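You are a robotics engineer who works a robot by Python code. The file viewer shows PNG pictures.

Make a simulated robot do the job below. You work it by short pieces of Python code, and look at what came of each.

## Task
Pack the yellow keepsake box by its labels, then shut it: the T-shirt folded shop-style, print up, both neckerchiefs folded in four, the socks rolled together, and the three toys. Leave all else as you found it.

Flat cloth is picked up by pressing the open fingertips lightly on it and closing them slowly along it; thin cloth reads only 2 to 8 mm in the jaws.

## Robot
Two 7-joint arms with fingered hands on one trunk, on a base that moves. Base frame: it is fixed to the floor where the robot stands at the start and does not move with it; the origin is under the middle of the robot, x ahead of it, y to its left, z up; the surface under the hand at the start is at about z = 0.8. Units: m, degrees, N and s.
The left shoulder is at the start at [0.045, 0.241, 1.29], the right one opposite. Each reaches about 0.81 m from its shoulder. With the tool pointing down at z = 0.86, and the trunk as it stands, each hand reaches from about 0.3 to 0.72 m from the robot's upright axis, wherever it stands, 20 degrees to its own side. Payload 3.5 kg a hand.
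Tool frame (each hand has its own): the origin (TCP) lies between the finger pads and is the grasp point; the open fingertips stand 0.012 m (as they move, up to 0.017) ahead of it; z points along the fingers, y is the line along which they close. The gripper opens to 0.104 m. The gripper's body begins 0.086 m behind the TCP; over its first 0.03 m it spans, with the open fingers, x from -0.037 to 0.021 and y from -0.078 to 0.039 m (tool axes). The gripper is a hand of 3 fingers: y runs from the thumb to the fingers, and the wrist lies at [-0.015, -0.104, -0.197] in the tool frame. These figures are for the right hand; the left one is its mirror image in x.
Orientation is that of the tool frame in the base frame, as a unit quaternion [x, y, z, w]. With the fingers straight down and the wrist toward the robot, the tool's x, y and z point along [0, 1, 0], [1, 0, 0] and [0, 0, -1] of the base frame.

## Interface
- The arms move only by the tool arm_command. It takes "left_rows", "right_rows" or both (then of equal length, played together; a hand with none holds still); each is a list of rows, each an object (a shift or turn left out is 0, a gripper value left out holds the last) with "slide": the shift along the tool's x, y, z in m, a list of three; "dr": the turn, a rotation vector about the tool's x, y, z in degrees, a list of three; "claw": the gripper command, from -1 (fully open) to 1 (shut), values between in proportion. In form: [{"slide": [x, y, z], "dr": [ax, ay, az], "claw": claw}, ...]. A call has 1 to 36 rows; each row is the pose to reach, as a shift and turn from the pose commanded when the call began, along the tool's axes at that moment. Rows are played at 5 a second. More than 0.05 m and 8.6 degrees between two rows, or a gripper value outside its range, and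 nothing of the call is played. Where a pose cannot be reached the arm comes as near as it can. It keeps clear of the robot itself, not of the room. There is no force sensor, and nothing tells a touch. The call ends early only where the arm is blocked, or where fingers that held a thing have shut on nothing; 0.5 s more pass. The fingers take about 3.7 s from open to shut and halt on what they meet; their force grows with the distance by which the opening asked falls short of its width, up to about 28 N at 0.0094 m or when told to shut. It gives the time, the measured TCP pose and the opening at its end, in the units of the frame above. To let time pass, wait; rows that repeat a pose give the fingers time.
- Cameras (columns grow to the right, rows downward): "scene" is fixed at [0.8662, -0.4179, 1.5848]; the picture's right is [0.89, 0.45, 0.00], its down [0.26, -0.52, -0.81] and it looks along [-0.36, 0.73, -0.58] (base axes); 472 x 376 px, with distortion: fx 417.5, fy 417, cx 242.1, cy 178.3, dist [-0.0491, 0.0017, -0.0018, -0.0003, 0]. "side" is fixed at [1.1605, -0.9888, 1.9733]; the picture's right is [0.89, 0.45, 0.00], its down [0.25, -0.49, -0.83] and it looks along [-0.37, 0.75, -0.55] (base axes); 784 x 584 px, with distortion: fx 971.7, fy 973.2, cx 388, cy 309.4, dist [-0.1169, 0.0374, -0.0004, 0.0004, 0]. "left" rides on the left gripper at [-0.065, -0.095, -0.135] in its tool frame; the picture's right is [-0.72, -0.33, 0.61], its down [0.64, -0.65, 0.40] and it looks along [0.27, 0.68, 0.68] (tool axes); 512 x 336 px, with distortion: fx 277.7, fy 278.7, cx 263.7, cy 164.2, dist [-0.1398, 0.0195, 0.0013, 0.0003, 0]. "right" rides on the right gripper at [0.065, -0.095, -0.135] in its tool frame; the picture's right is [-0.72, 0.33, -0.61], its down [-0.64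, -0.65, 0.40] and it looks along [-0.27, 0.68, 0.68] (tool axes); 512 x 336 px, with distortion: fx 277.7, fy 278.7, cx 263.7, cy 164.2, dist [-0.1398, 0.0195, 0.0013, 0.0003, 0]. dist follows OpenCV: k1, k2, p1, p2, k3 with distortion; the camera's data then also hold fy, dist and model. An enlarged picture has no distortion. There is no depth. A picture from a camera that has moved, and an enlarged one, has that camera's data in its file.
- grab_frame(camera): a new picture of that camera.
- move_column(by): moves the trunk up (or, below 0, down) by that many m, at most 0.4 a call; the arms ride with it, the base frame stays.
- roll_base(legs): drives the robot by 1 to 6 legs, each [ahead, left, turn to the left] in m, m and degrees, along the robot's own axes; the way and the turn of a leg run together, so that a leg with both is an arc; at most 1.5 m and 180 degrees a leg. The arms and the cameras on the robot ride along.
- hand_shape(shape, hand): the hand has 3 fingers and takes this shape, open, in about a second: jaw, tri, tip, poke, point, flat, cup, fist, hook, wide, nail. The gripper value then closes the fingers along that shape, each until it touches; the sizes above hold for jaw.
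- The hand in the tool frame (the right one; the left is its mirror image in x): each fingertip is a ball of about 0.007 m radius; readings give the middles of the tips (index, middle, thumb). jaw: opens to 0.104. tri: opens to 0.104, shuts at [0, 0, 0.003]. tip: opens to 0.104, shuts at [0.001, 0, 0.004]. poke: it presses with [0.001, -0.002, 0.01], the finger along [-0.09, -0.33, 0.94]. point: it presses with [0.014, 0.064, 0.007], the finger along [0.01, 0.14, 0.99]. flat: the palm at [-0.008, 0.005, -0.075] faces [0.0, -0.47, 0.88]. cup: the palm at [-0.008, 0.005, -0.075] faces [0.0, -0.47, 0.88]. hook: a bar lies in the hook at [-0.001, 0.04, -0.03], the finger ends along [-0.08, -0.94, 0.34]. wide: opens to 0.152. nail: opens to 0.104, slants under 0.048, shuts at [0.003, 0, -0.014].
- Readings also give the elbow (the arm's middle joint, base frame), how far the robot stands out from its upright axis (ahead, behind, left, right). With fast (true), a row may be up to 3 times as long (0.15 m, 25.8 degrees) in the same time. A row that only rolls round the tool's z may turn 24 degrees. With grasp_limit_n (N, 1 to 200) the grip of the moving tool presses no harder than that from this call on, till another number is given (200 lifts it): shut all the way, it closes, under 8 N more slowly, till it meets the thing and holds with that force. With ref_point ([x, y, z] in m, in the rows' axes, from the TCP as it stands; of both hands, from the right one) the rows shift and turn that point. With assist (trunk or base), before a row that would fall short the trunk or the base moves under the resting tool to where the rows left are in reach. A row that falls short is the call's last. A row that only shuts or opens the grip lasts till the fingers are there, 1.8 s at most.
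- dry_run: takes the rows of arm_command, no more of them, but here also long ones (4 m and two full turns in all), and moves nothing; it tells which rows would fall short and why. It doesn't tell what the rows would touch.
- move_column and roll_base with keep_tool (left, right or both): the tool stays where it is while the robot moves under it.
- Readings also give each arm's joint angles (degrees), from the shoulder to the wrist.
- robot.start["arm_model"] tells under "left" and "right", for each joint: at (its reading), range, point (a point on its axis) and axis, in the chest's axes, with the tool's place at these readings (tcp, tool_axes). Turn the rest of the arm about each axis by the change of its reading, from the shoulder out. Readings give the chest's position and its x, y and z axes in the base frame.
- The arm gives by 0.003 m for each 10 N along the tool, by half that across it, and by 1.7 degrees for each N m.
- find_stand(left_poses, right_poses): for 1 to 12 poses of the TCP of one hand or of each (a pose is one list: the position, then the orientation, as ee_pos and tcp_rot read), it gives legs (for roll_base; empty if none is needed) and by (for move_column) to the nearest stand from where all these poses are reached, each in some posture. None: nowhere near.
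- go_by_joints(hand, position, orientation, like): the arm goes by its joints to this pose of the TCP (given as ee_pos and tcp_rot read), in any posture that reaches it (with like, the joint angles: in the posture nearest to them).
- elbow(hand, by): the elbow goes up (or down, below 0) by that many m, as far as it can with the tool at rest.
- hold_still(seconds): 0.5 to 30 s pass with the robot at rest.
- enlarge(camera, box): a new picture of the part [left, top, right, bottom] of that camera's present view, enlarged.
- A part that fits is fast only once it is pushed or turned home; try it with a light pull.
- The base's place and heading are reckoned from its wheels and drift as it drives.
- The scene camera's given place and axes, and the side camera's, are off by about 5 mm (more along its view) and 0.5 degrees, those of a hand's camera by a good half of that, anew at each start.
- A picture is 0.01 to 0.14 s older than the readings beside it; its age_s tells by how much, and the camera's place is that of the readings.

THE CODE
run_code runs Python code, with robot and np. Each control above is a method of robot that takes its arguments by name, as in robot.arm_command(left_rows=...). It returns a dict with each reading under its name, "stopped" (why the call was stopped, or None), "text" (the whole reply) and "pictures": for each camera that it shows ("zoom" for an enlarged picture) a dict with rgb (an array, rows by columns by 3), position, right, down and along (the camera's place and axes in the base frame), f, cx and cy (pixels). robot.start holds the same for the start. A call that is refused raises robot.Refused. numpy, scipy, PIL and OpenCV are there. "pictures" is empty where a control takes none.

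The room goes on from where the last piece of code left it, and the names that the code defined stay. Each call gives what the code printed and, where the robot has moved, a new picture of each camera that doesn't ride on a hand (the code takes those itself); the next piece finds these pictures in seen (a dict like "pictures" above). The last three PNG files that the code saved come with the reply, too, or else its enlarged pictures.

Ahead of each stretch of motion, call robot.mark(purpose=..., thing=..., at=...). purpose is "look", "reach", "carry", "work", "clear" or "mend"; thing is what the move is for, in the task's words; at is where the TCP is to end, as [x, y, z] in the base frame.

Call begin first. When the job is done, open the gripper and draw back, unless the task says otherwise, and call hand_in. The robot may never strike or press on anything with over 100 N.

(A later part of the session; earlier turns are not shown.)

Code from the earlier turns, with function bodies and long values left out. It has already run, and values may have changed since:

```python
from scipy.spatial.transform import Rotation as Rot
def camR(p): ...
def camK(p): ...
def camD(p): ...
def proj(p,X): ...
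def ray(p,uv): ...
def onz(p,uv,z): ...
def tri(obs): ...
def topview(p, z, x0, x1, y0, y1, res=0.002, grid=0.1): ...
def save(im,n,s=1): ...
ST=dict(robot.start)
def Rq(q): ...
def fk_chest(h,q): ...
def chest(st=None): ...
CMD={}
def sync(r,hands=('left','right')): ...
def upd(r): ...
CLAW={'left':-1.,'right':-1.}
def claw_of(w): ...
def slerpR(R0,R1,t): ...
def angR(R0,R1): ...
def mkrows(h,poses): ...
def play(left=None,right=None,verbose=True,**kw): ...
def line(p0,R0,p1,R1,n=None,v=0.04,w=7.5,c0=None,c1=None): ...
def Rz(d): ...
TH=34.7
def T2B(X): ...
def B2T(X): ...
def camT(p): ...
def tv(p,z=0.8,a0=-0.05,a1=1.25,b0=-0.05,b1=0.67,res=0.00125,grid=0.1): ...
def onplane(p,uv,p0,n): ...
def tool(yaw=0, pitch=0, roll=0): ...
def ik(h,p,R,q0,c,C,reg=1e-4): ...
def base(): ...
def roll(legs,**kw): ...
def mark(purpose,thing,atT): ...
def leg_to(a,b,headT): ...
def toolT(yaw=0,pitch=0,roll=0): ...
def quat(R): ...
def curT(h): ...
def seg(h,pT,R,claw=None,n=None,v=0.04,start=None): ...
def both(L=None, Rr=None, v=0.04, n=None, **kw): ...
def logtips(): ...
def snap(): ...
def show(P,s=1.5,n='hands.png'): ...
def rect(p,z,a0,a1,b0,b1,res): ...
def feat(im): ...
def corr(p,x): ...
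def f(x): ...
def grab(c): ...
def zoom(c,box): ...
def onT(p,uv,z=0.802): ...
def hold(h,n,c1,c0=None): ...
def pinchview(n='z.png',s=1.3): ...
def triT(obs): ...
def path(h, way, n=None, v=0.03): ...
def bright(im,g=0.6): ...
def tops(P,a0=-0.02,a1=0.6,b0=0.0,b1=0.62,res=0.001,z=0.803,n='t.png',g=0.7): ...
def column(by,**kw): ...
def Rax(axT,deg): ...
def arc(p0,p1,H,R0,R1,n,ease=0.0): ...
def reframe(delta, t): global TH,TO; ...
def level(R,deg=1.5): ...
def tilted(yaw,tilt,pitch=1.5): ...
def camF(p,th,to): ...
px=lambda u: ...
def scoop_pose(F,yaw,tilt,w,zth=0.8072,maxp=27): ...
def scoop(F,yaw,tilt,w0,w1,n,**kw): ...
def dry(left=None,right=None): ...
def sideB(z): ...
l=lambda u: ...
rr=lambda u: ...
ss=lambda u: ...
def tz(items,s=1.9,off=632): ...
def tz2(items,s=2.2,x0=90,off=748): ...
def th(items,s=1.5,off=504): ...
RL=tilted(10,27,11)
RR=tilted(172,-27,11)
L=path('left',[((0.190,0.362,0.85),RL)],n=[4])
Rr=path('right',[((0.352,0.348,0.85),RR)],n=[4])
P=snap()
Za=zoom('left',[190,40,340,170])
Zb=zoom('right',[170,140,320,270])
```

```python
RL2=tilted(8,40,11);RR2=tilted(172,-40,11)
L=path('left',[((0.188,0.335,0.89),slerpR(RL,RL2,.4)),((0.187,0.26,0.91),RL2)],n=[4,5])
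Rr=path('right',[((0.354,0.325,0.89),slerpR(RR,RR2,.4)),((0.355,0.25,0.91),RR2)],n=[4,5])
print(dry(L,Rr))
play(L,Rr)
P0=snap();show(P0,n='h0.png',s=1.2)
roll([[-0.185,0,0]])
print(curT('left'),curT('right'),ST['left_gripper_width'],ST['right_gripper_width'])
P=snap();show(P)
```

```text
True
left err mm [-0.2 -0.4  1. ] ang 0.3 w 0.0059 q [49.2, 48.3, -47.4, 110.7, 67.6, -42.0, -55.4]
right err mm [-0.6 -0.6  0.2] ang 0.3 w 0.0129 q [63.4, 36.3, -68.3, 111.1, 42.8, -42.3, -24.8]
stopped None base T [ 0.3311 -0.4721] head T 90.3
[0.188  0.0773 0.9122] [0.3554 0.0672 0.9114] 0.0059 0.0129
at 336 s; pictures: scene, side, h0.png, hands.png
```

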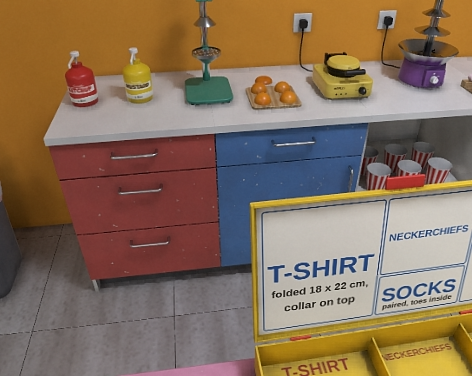

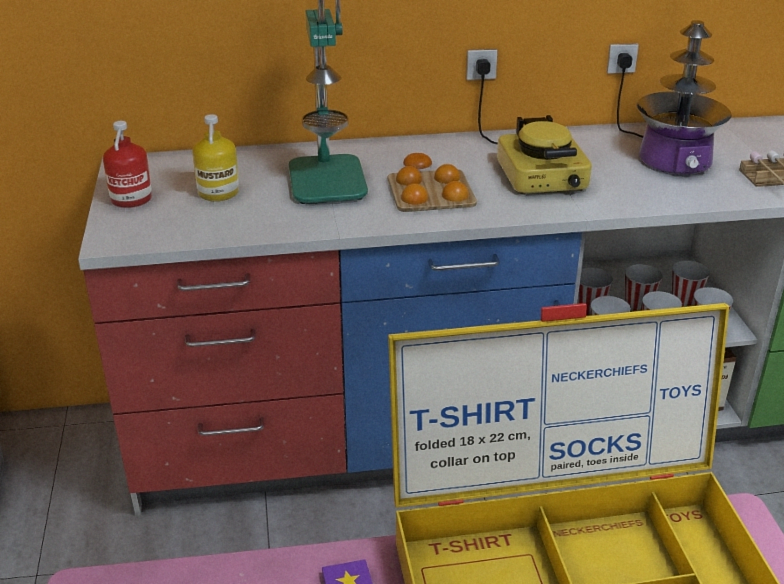

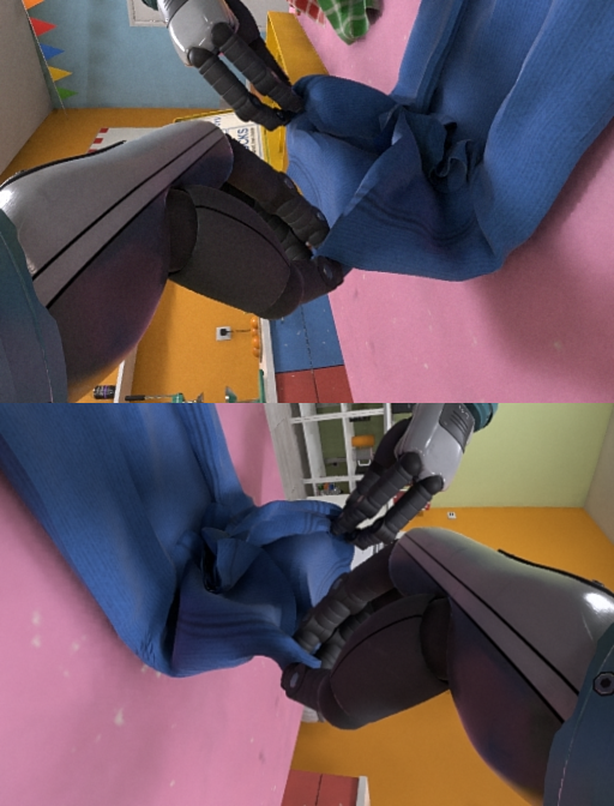

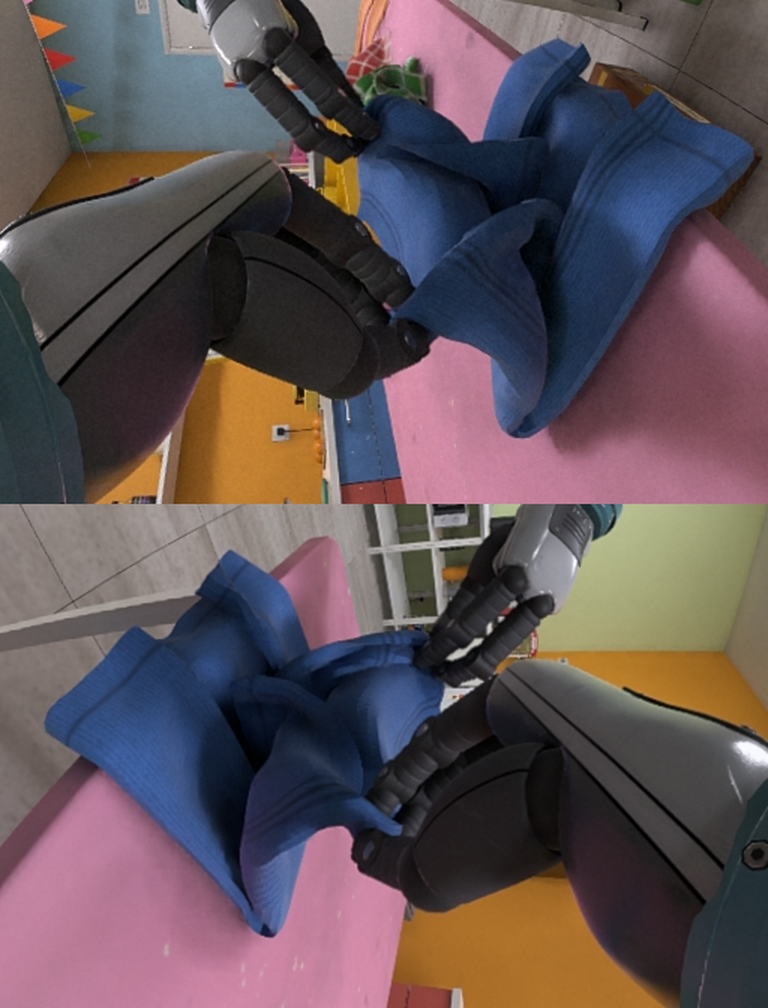

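```python
RL3=tilted(6,56,11);RR3=tilted(174,-56,11)
L=path('left',[((0.187,0.04,0.89),slerpR(RL2,RL3,.5)),((0.186,0.008,0.852),RL3)],n=[4,5])
Rr=path('right',[((0.356,0.028,0.89),slerpR(RR2,RR3,.5)),((0.357,-0.005,0.852),RR3)],n=[4,5])
print(dry(L,Rr))
play(L,Rr)
P=snap();show(P);tops(P,0.1,0.45,-0.08,0.3,res=0.0006,z=0.815)
```

```text
True
left err mm [-0.7  1.3 -1. ] ang 0.1 w 0.0059 q [23.6, 53.6, -44.4, 122.0, 38.0, -21.7, -53.6]
right err mm [-0.1  1.  -1.5] ang 0.2 w 0.0129 q [38.7, 39.3, -66.5, 122.2, 3.7, -35.8, -21.0]
at 340 s; pictures: scene, side, hands.png, t.png
```

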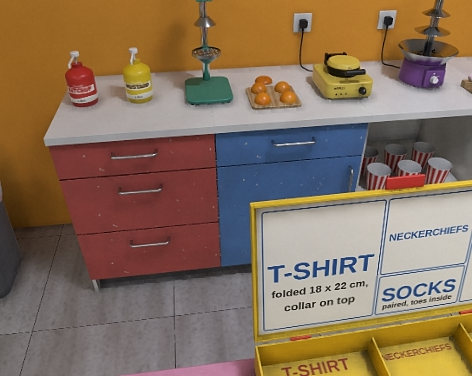

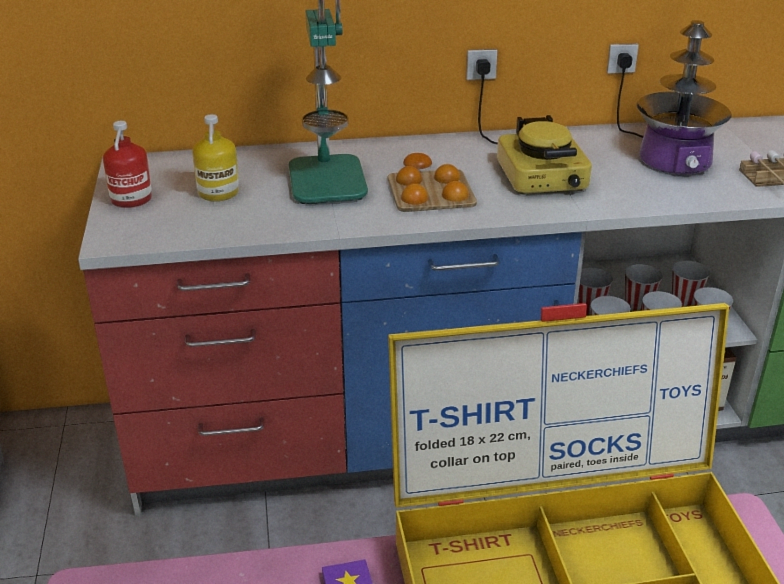

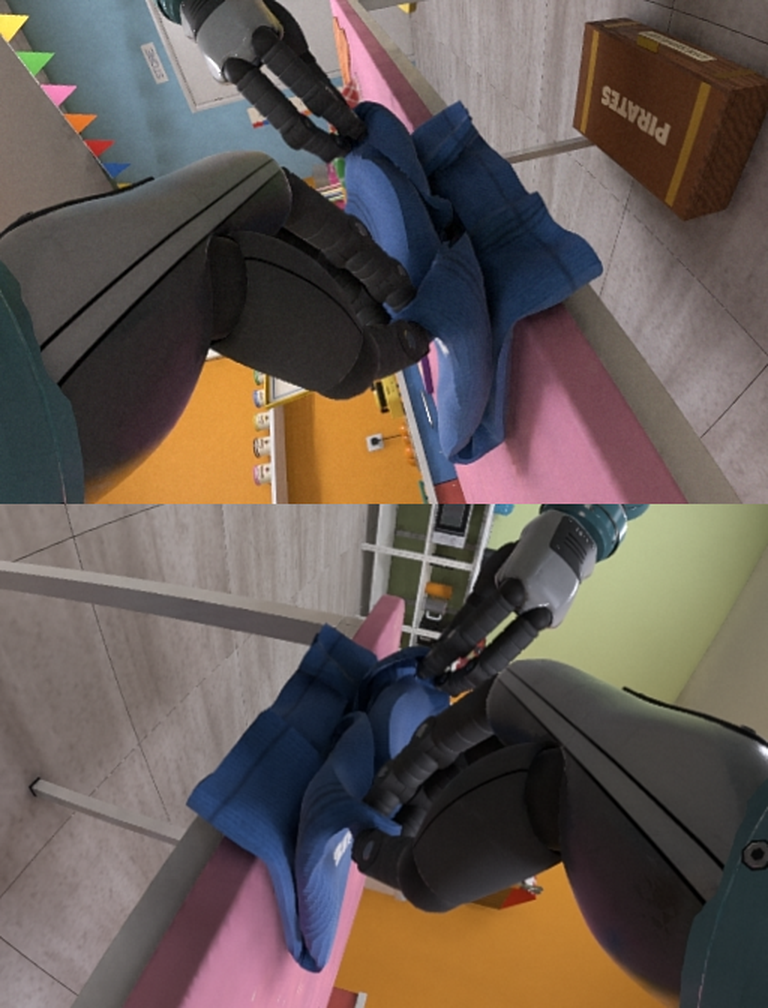

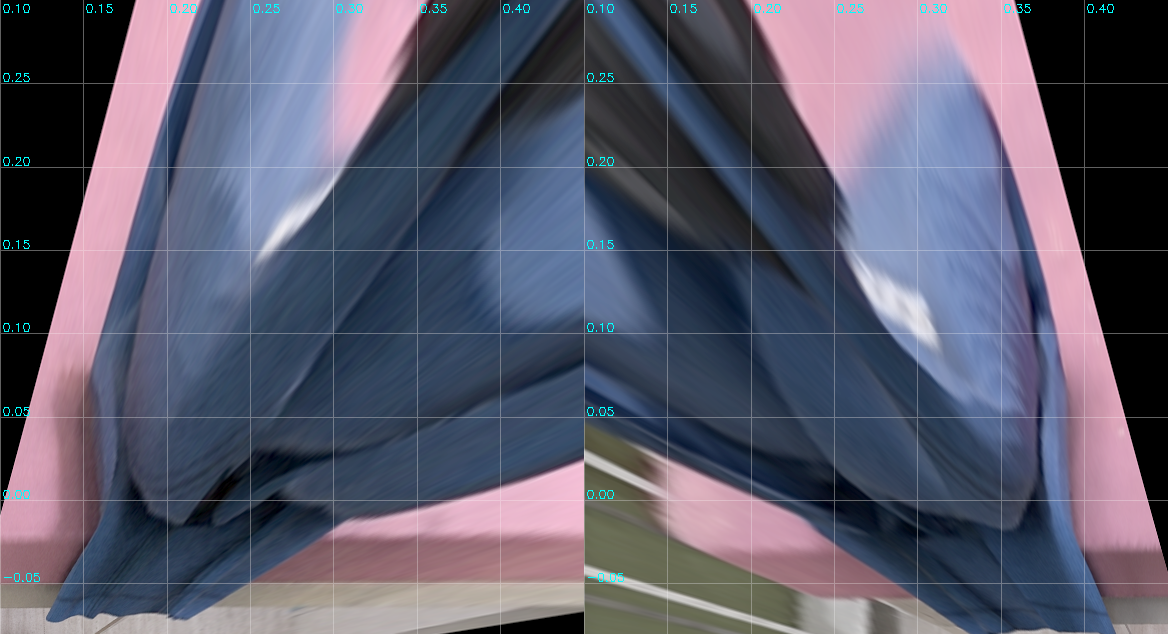

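```python
Za=zoom('left',[230,50,420,240]);Zb=zoom('right',[100,60,290,250])
save(bright(np.hstack([Za['rgb'][:,90:430],Zb['rgb'][:,90:430]]),0.5),'z.png',2.2)
```

```text
at 344 s; pictures: z.png
```

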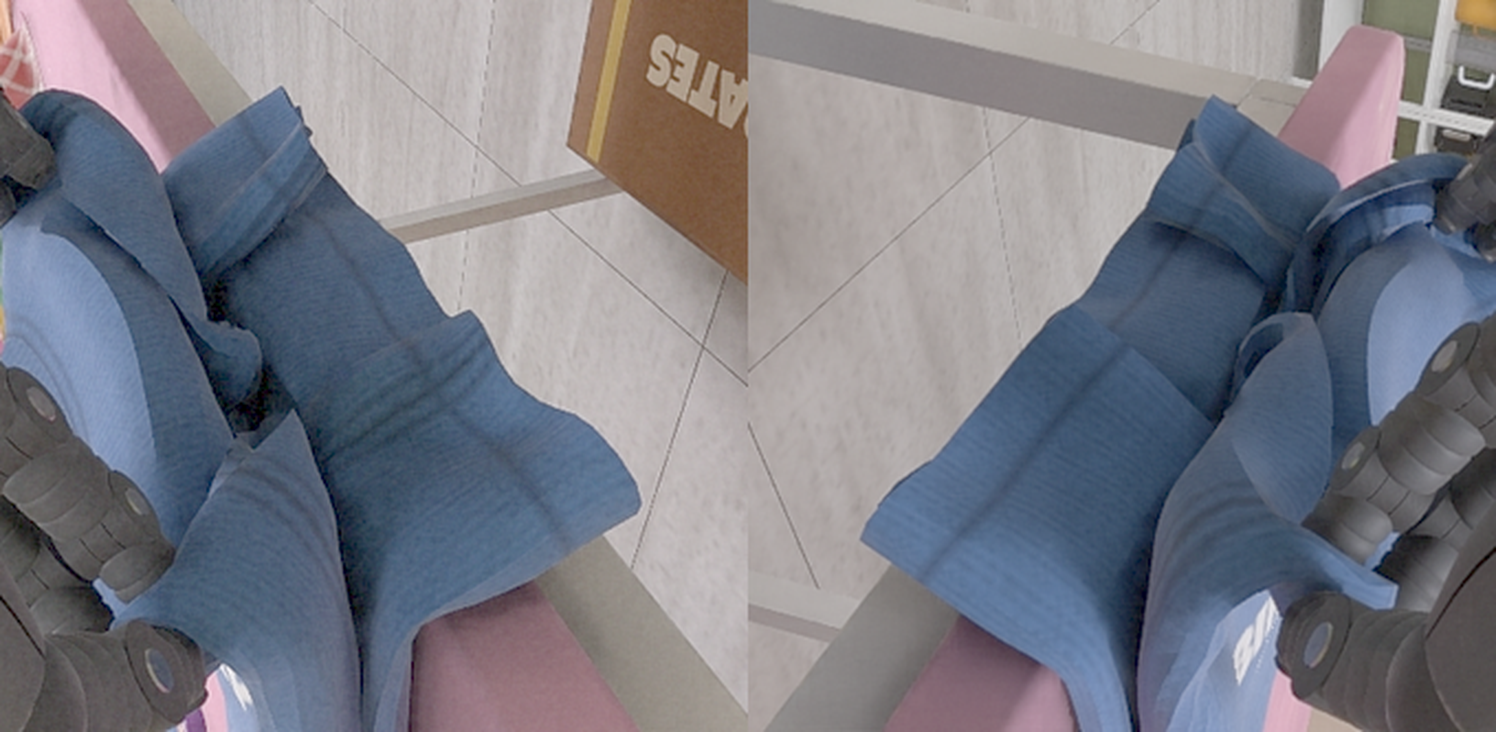

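```python
tz2([('Lout',(640,505),(1213,97)),('Rout',(283,88),(862,540)),('Lin',(470,312),(1145,220)),('Rin',(328,172),(1070,308)),('Lsleeve',(295,410),(1268,322))])
P=snap()
for c,pts in (('left',[(545,425),(500,335),(380,85),(345,15)]),('right',[(252,855-504),(150,1005-504),(400,605-504)])):
    print(c,[onT(P[c],np.array(u)/1.5,0.80)[:2].round(3) for u in pts])
show(P)
```

```text
Lout [ 0.18  -0.001  0.763] 0.0016
Rout [0.367 0.001 0.762] 0.0001
Lin [0.244 0.004 0.764] 0.0016
Rin [ 0.301 -0.006  0.772] 0.0013
Lsleeve [0.25  0.025 0.802] 0.0012
left [array([[0.147, 0.054, 0.8  ]]), array([[0.2  , 0.056, 0.8  ]]), array([[0.521, 0.036, 0.8  ]]), array([[0.808, 0.017, 0.8  ]])]
right [array([[0.379, 0.004, 0.8  ]]), array([[ 0.446, -0.012,  0.8  ]]), array([[0.074, 0.017, 0.8  ]])]
at 346 s; pictures: hands.png
```

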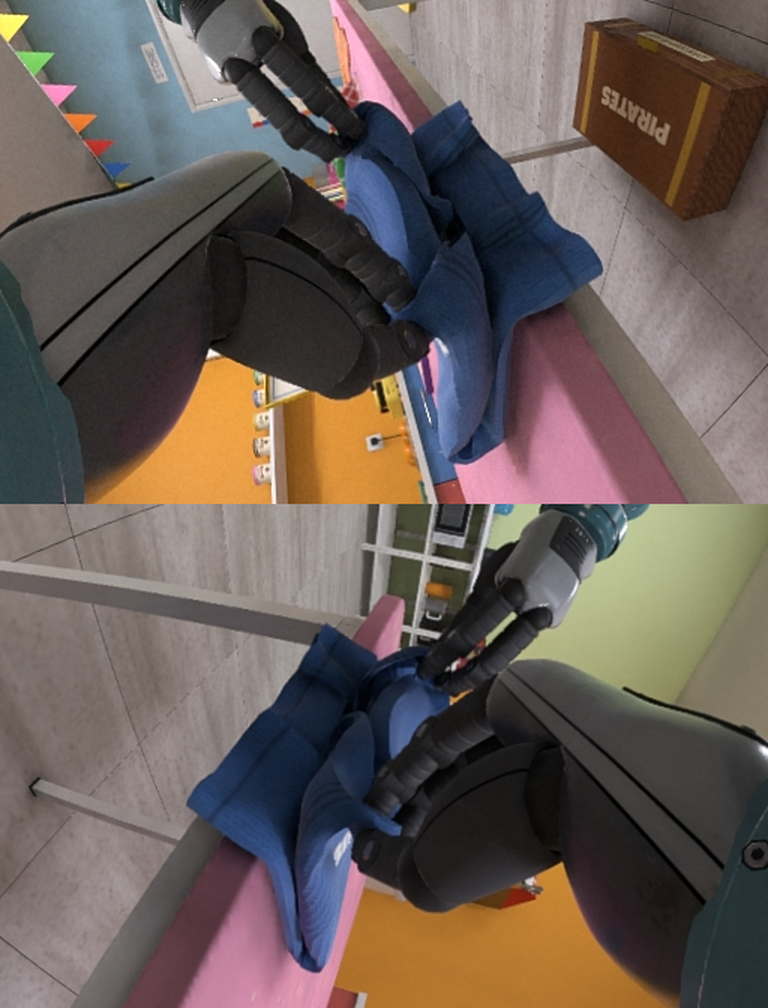

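```python
for c,pts in (('left',[(522,345),(600,495)]),('right',[(262,868-504),(205,1000-504)])):
    print(c,[onT(P[c],np.array(u)/1.5,0.80)[0,:2].round(3) for u in pts])
print(onT(P['left'],np.array((455,462))/1.5,0.825),onT(P['right'],np.array((312,466))/1.5,0.825))
RL4=tilted(6,72,11);RR4=tilted(174,-72,11)
L=path('left',[((0.186,0.005,0.836),RL4)],n=[4])
Rr=path('right',[((0.357,-0.013,0.836),RR4)],n=[4])
print(dry(L,Rr))
c=claw_of(0.04)
L+=[(L[-1][0],RL4,c)]*2;Rr+=[(Rr[-1][0],RR4,c)]*2
play(L,Rr)
P=snap();show(P)
```

```text
left [array([0.177, 0.033]), array([0.108, 0.031])]
right [array([0.374, 0.022]), array([0.431, 0.032])]
[[0.2159 0.2745 0.825 ]] [[0.3819 0.1138 0.825 ]]
True
left err mm [-0.9  1.2 -1. ] ang 0.3 w 0.0403 q [10.6, 47.7, -38.9, 117.2, 20.8, -7.2, -60.6]
right err mm [-1.   0.7 -0.7] ang 0.2 w 0.0392 q [22.2, 35.2, -59.3, 117.8, -23.9, -24.3, -22.0]
at 349 s; pictures: scene, side, hands.png
```

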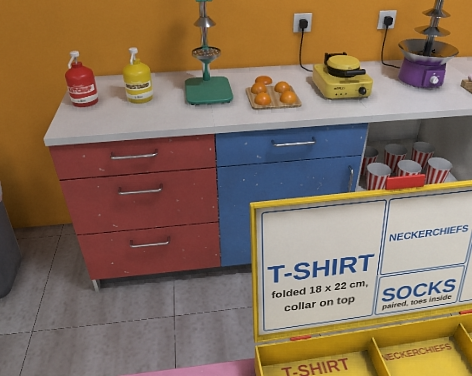

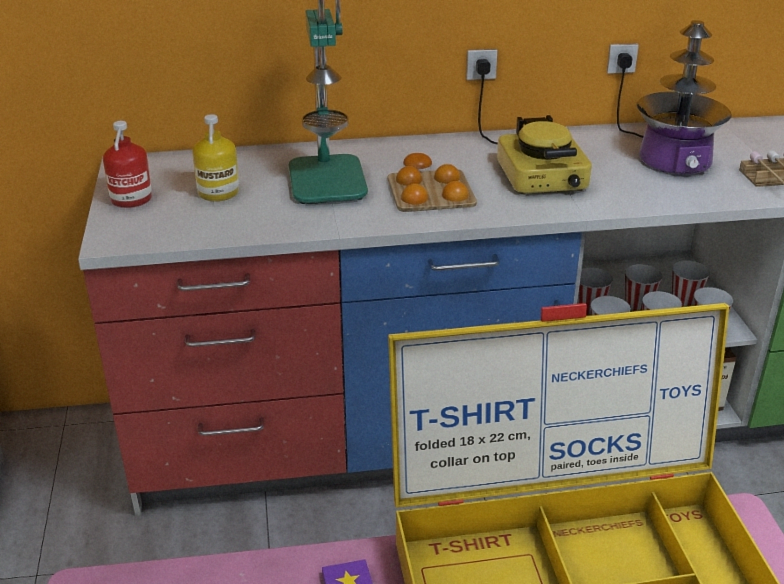

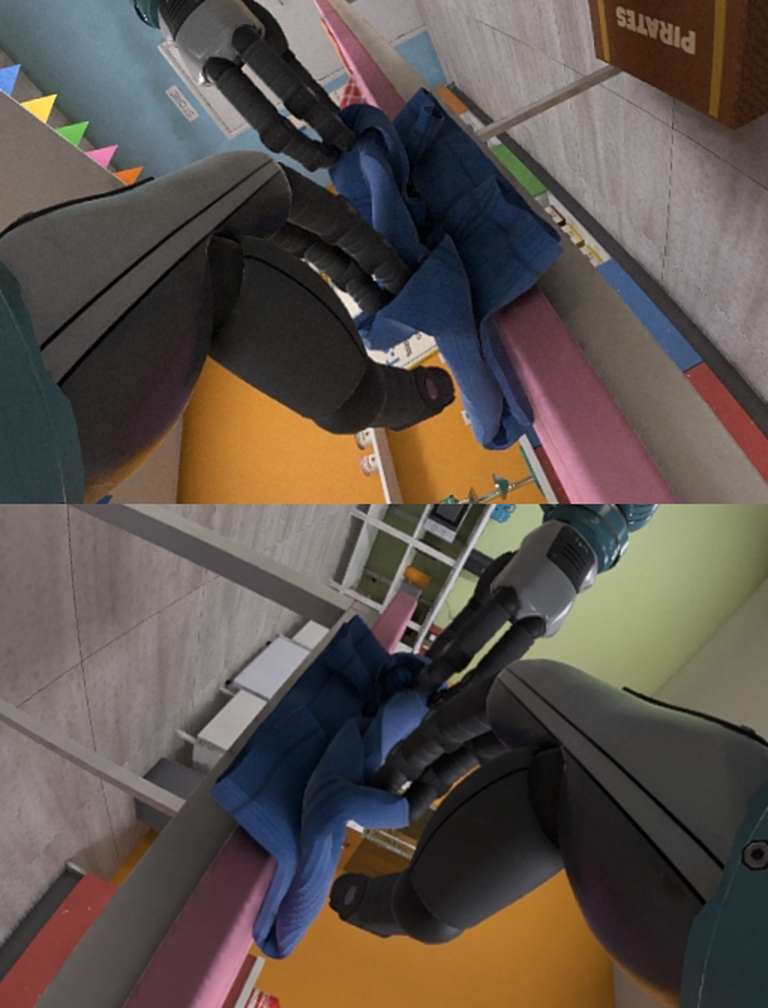

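```python
L=path('left',[((0.186,-0.02,0.830),RL4),((0.186,-0.065,0.84),RL4)],n=[3,3])
Rr=path('right',[((0.357,-0.035,0.830),RR4),((0.357,-0.075,0.84),RR4)],n=[3,3])
print(dry(L,Rr))
mark('clear','T-shirt',(0.186,-0.065,0.84))
play(L,Rr)
P=snap();show(P)
```

```text
True
left err mm [-0.9  1.4 -0.7] ang 0.3 w 0.0403 q [-8.3, 47.6, -29.2, 128.1, 13.9, -7.7, -62.0]
right err mm [-1.   1.4 -1.1] ang 0.3 w 0.0392 q [11.1, 36.7, -58.3, 126.6, -31.7, -27.3, -23.2]
at 353 s; pictures: scene, side, hands.png
```

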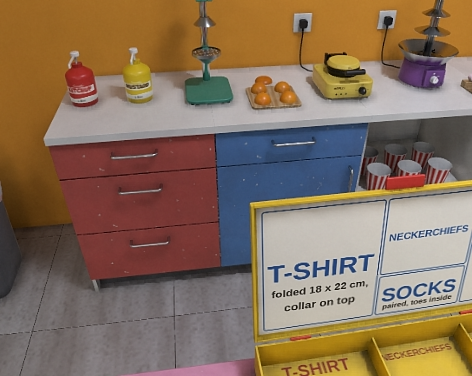

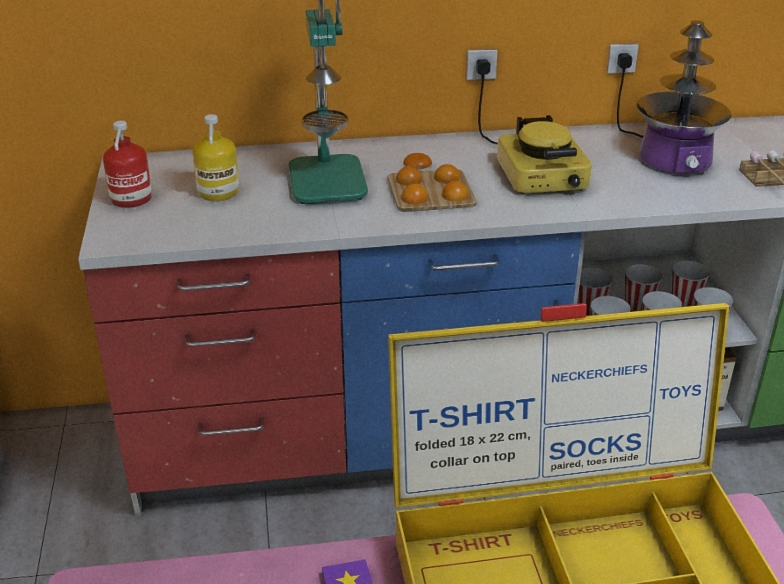

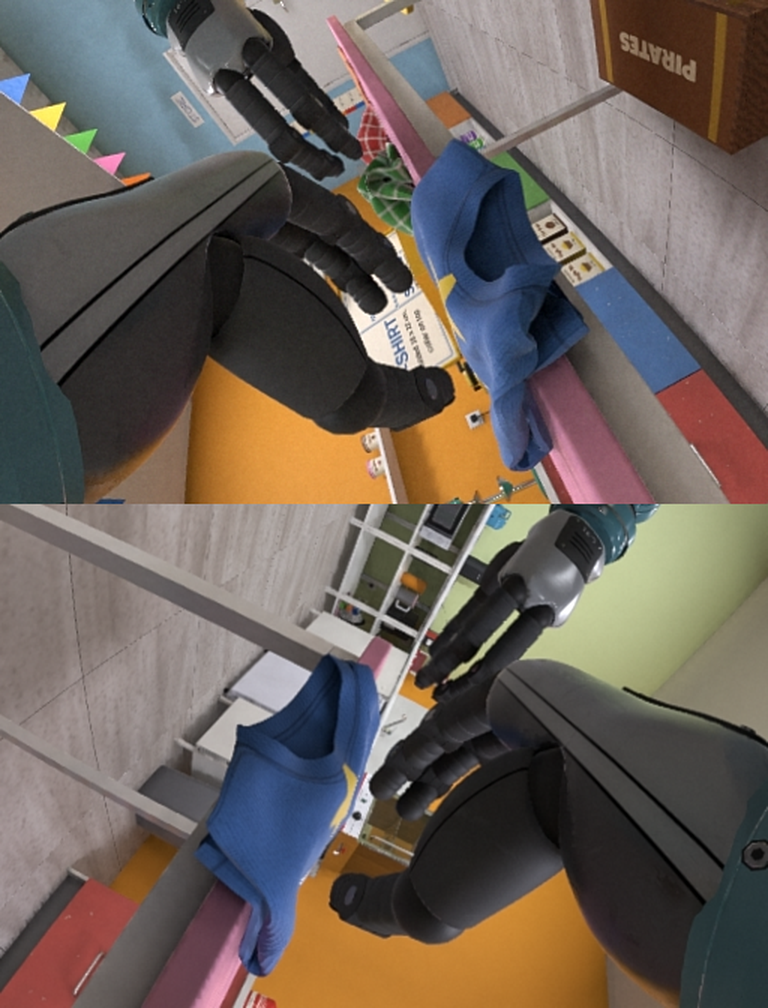

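```python
Za=zoom('left',[230,80,420,290]);Zb=zoom('right',[100,90,290,300])
save(bright(np.hstack([Za['rgb'][:,90:430],Zb['rgb'][:,90:430]]),0.5),'z.png',2.2)
print(B2T(Za['position']),B2T(Zb['position']))
```

```text
[ 0.0805 -0.2021  0.8109] [ 0.4636 -0.216   0.8115]
at 354 s; pictures: z.png
```

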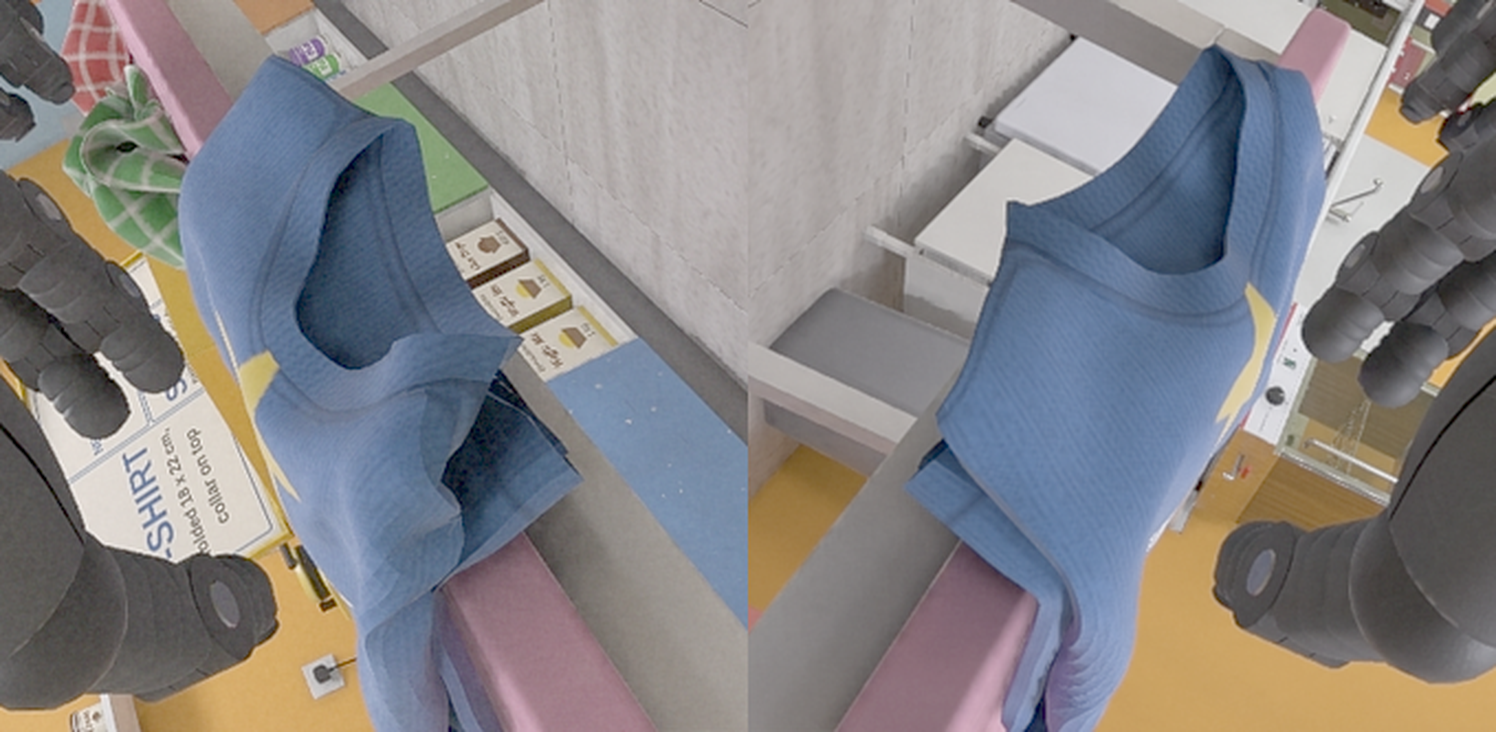

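```python
tz2([('Ltip',(522,337),(1215,45)),('Rtip',(413,122),(1008,203)),('Rsh',(275,55),(940,415)),('star',(268,352),(1250,285))])
ZA1,ZB1=Za,Zb
def rayT(p,uv):
    o=B2T(p['position']);X=B2T(onz(p,uv,p['position'][2]-1.0))
    return o,X
```

```text
Ltip [ 0.198 -0.034  0.762] 0.0009
Rtip [ 0.293 -0.021  0.741] 0.0002
Rsh [ 0.36  -0.022  0.762] 0.0008
star [0.258 0.003 0.811] 0.0002
at 354 s; pictures: none, as the robot has not moved
```

```python
def Rsand(h,pitch,conv=16):
    return toolT(90,pitch,0)@Rot.from_euler('y',conv if h=='right' else -conv,degrees=True).as_matrix()
for h in('left','right'): print(h,(Rz(-TH)@Rsand(h,90)).round(2))
SL,SR=Rsand('left',90),Rsand('right',90);c=claw_of(0.09)
L=path('left',[((0.182,-0.078,0.82),slerpR(RL4,SL,.5),claw_of(0.065)),((0.186,-0.068,0.794),SL,c)],n=[7,7])
Rr=path('right',[((0.358,-0.082,0.82),slerpR(RR4,SR,.5),claw_of(0.065)),((0.356,-0.068,0.794),SR,c)],n=[7,7])
print(dry(L,Rr))
```

```text
left [[-0.96 -0.    0.28]
 [ 0.28  0.    0.96]
 [-0.    1.   -0.  ]]
right [[-0.96 -0.   -0.28]
 [-0.28  0.    0.96]
 [ 0.    1.   -0.  ]]
True
at 354 s; pictures: scene, side
```

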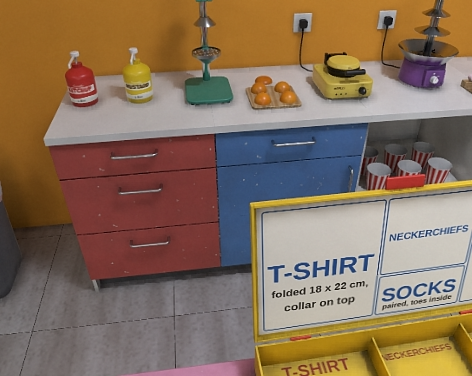

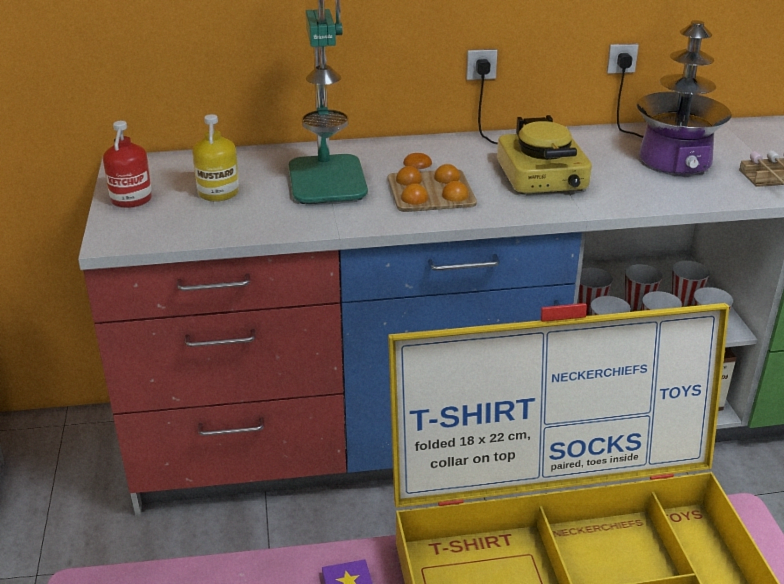

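```python
mark('reach','folded T-shirt, open end',(0.205,0.005,0.81))
play(L,Rr)
P=snap();show(P)
logtips()
```

```text
left err mm [-0.8  0.8 -0.3] ang 0.3 w 0.0884 q [1.5, 21.9, -43.0, 73.1, 31.0, 76.9, -17.8]
right err mm [-0.5  1.3 -0.9] ang 0.3 w 0.0881 q [-2.5, -2.5, -27.6, 65.4, 4.4, 71.9, -13.7]
left -0.73 0.0884 [[-0.006, 0.0514, 0.0037], [0.0112, 0.0509, 0.0043], [0.0005, -0.0537, 0.0026]]
right -0.73 0.0881 [[0.0062, 0.0513, 0.0037], [-0.0113, 0.0523, 0.0035], [-0.0001, -0.0537, 0.0025]]
at 357 s; pictures: scene, side, hands.png
```

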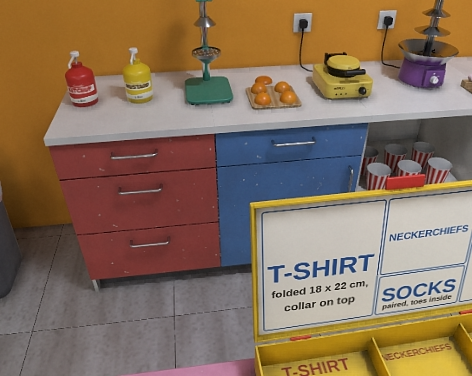

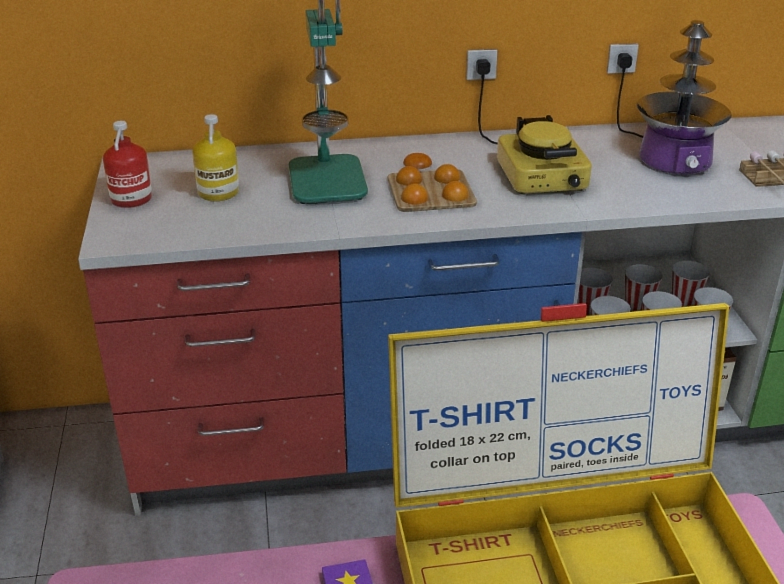

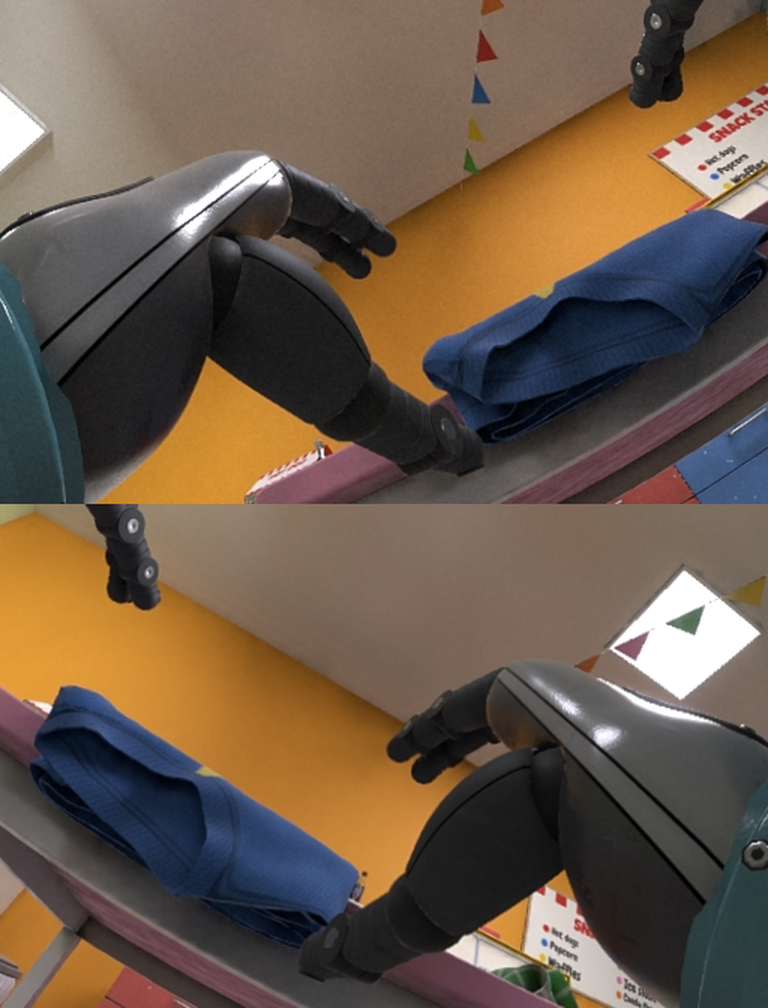

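```python
Za=zoom('left',[150,200,400,336]);Zb=zoom('right',[110,200,360,336])
save(bright(np.vstack([Za['rgb'],Zb['rgb']]),0.5),'z.png',2.0);print(Za['rgb'].shape)
print(B2T(Za['position']),B2T(Zb['position']))
```

```text
(333, 512, 3)
[ 0.2134 -0.213   0.6985] [ 0.3312 -0.2168  0.6979]
at 357 s; pictures: z.png
```

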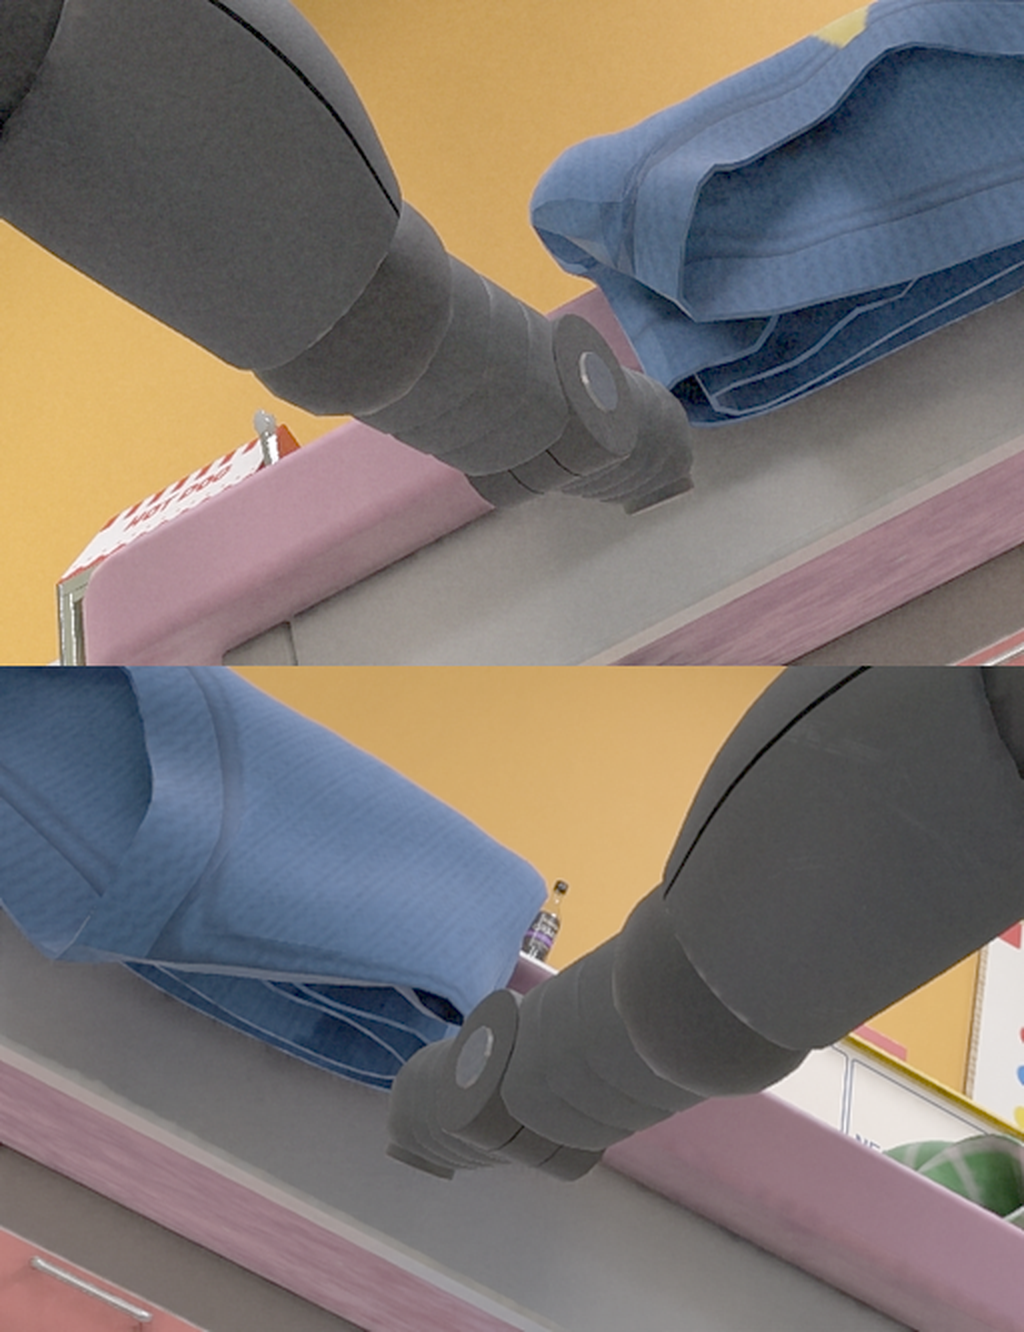

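```python
def bz(p,uv):
    o=B2T(p['position']);d=Rz(-TH)@ray(p,[uv])[0];return o[1:],d[1:]/d[1]
def inter(l1,l2):
    (o1,d1),(o2,d2)=l1,l2
    t=np.linalg.solve(np.array([d1,-d2]).T,o2-o1);return (o1+t[0]*d1).round(4)
old=lambda u:np.array(u)/2.2+[90,0]
lowL=bz(ZA1,old((590,632)));lowR=bz(ZB1,old((900-748,634)))
print('old lower',lowL,lowR)
for nm,u in dict(top=(350,425),top2=(590,292),low=(200,612),low2=(440,495),apr=(300,615),apr2=(490,512),aprb=(800,548)).items():
    l=bz(Za,np.array(u)/2);print('L',nm,l[1].round(3),inter(l,lowL),'b at z=.797',round(l[0][0]+(0.797-l[0][1])/l[1][1],4))
for nm,u in dict(top=(780,1100),top2=(1000,1220),low=(700,1165),low2=(900,1278),apr=(620,1180),apr2=(880,1325)).items():
    l=bz(Zb,(np.array(u)-[0,666])/2);print('R',nm,l[1].round(3),inter(l,lowR),'b at z=.797',round(l[0][0]+(0.797-l[0][1])/l[1][1],4))
# hem edge
for nm,p,u in (('hemL',Za,np.array((710,425))/2),('hemL2',Za,np.array((900,365))/2),('hemR',Zb,np.array((380,1085-666))/2)):
    l=bz(p,u);print(nm,l[1].round(3),'b at z .76',round(l[0][0]+(0.76-l[0][1])/l[1][1],4))
print('hemL',triT([(Za,np.array((700,425))/2),(ZA1,old((582,478)))]))
th([('Ltip',(457,412),(35,738)),('Rtip',(690,345),(180,895))])
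```

```text
old lower (array([-0.2021,  0.8109]), array([ 1.  , -0.16])) (array([-0.216 ,  0.8115]), array([ 1.    , -0.1528]))
L top [1.    0.415] [-0.0145  0.7809] b at z=.797 0.0243
L top2 [1.    0.416] [-0.015  0.781] b at z=.797 0.0235
L low [1.    0.326] [0.0219 0.7751] b at z=.797 0.0891
L low2 [1.    0.316] [0.0266 0.7743] b at z=.797 0.0982
L apr [1.    0.282] [0.0451 0.7714] b at z=.797 0.136
L apr2 [1.    0.283] [0.0445 0.7715] b at z=.797 0.1346
L aprb [1.    0.152] [0.1534 0.7541] b at z=.797 0.4367
R top [1.    0.415] [-0.0165  0.7811] b at z=.797 0.0219
R top2 [1.    0.415] [-0.0166  0.7811] b at z=.797 0.0217
R low [1.    0.324] [0.0219 0.7752] b at z=.797 0.0893
R low2 [1.    0.319] [0.0241 0.7749] b at z=.797 0.0934
R apr [1.    0.279] [0.0463 0.7715] b at z=.797 0.1378
R apr2 [1.    0.275] [0.0492 0.771 ] b at z=.797 0.1438
hemL [1.    0.262] b at z .76 0.0221
hemL2 [1.    0.234] b at z .76 0.0502
hemR [1.    0.256] b at z .76 0.0259
hemL (array([0.188 , 0.0139, 0.758 ]), array([0.0009, 0.0009]))
Ltip [ 0.186 -0.017  0.77 ] [0.0005 0.0005]
Rtip [ 0.293 -0.014  0.745] [0.0004 0.0004]
at 357 s; pictures: none, as the robot has not moved
```

```python
def thumbpose(h,a,bt,zt,w,pitch):
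    R=Rsand(h,pitch);RT=Rz(-TH)@R
    return (np.array([a,bt,zt])-RT@np.array([0,-(w/2+0.008),0.003]),R,claw_of(w))
AL,AR=0.206,0.337
L=path('left',[thumbpose('left',0.192,-0.035,0.738,0.088,98),thumbpose('left',AL,0.031,0.740,0.088,100)],n=[3,5])
Rr=path('right',[thumbpose('right',0.351,-0.035,0.738,0.088,98),thumbpose('right',AR,0.031,0.740,0.088,100)],n=[3,5])
print(dry(L,Rr))
play(L,Rr)
P=snap();show(P)
```

```text
right hand would fall short: row 7, 8 (row 7: the arm would meet the robot's body; short by 0.008 m and 0.0 degrees; the last pose is in reach with the trunk moved by -0.1 m; with assist the robot looks for a place from which the rows are in reach)
False
left err mm [  5.2 -11.   -0.9] ang 0.3 w 0.0873 q [21.3, 8.1, -44.1, 38.0, 27.0, 93.3, -9.5]
right err mm [ 15.1 -13.9  -1. ] ang 0.8 w 0.0862 q [26.9, -9.5, -44.9, 18.8, 23.2, 98.8, -15.6]
at 359 s; pictures: scene, side, hands.png
```

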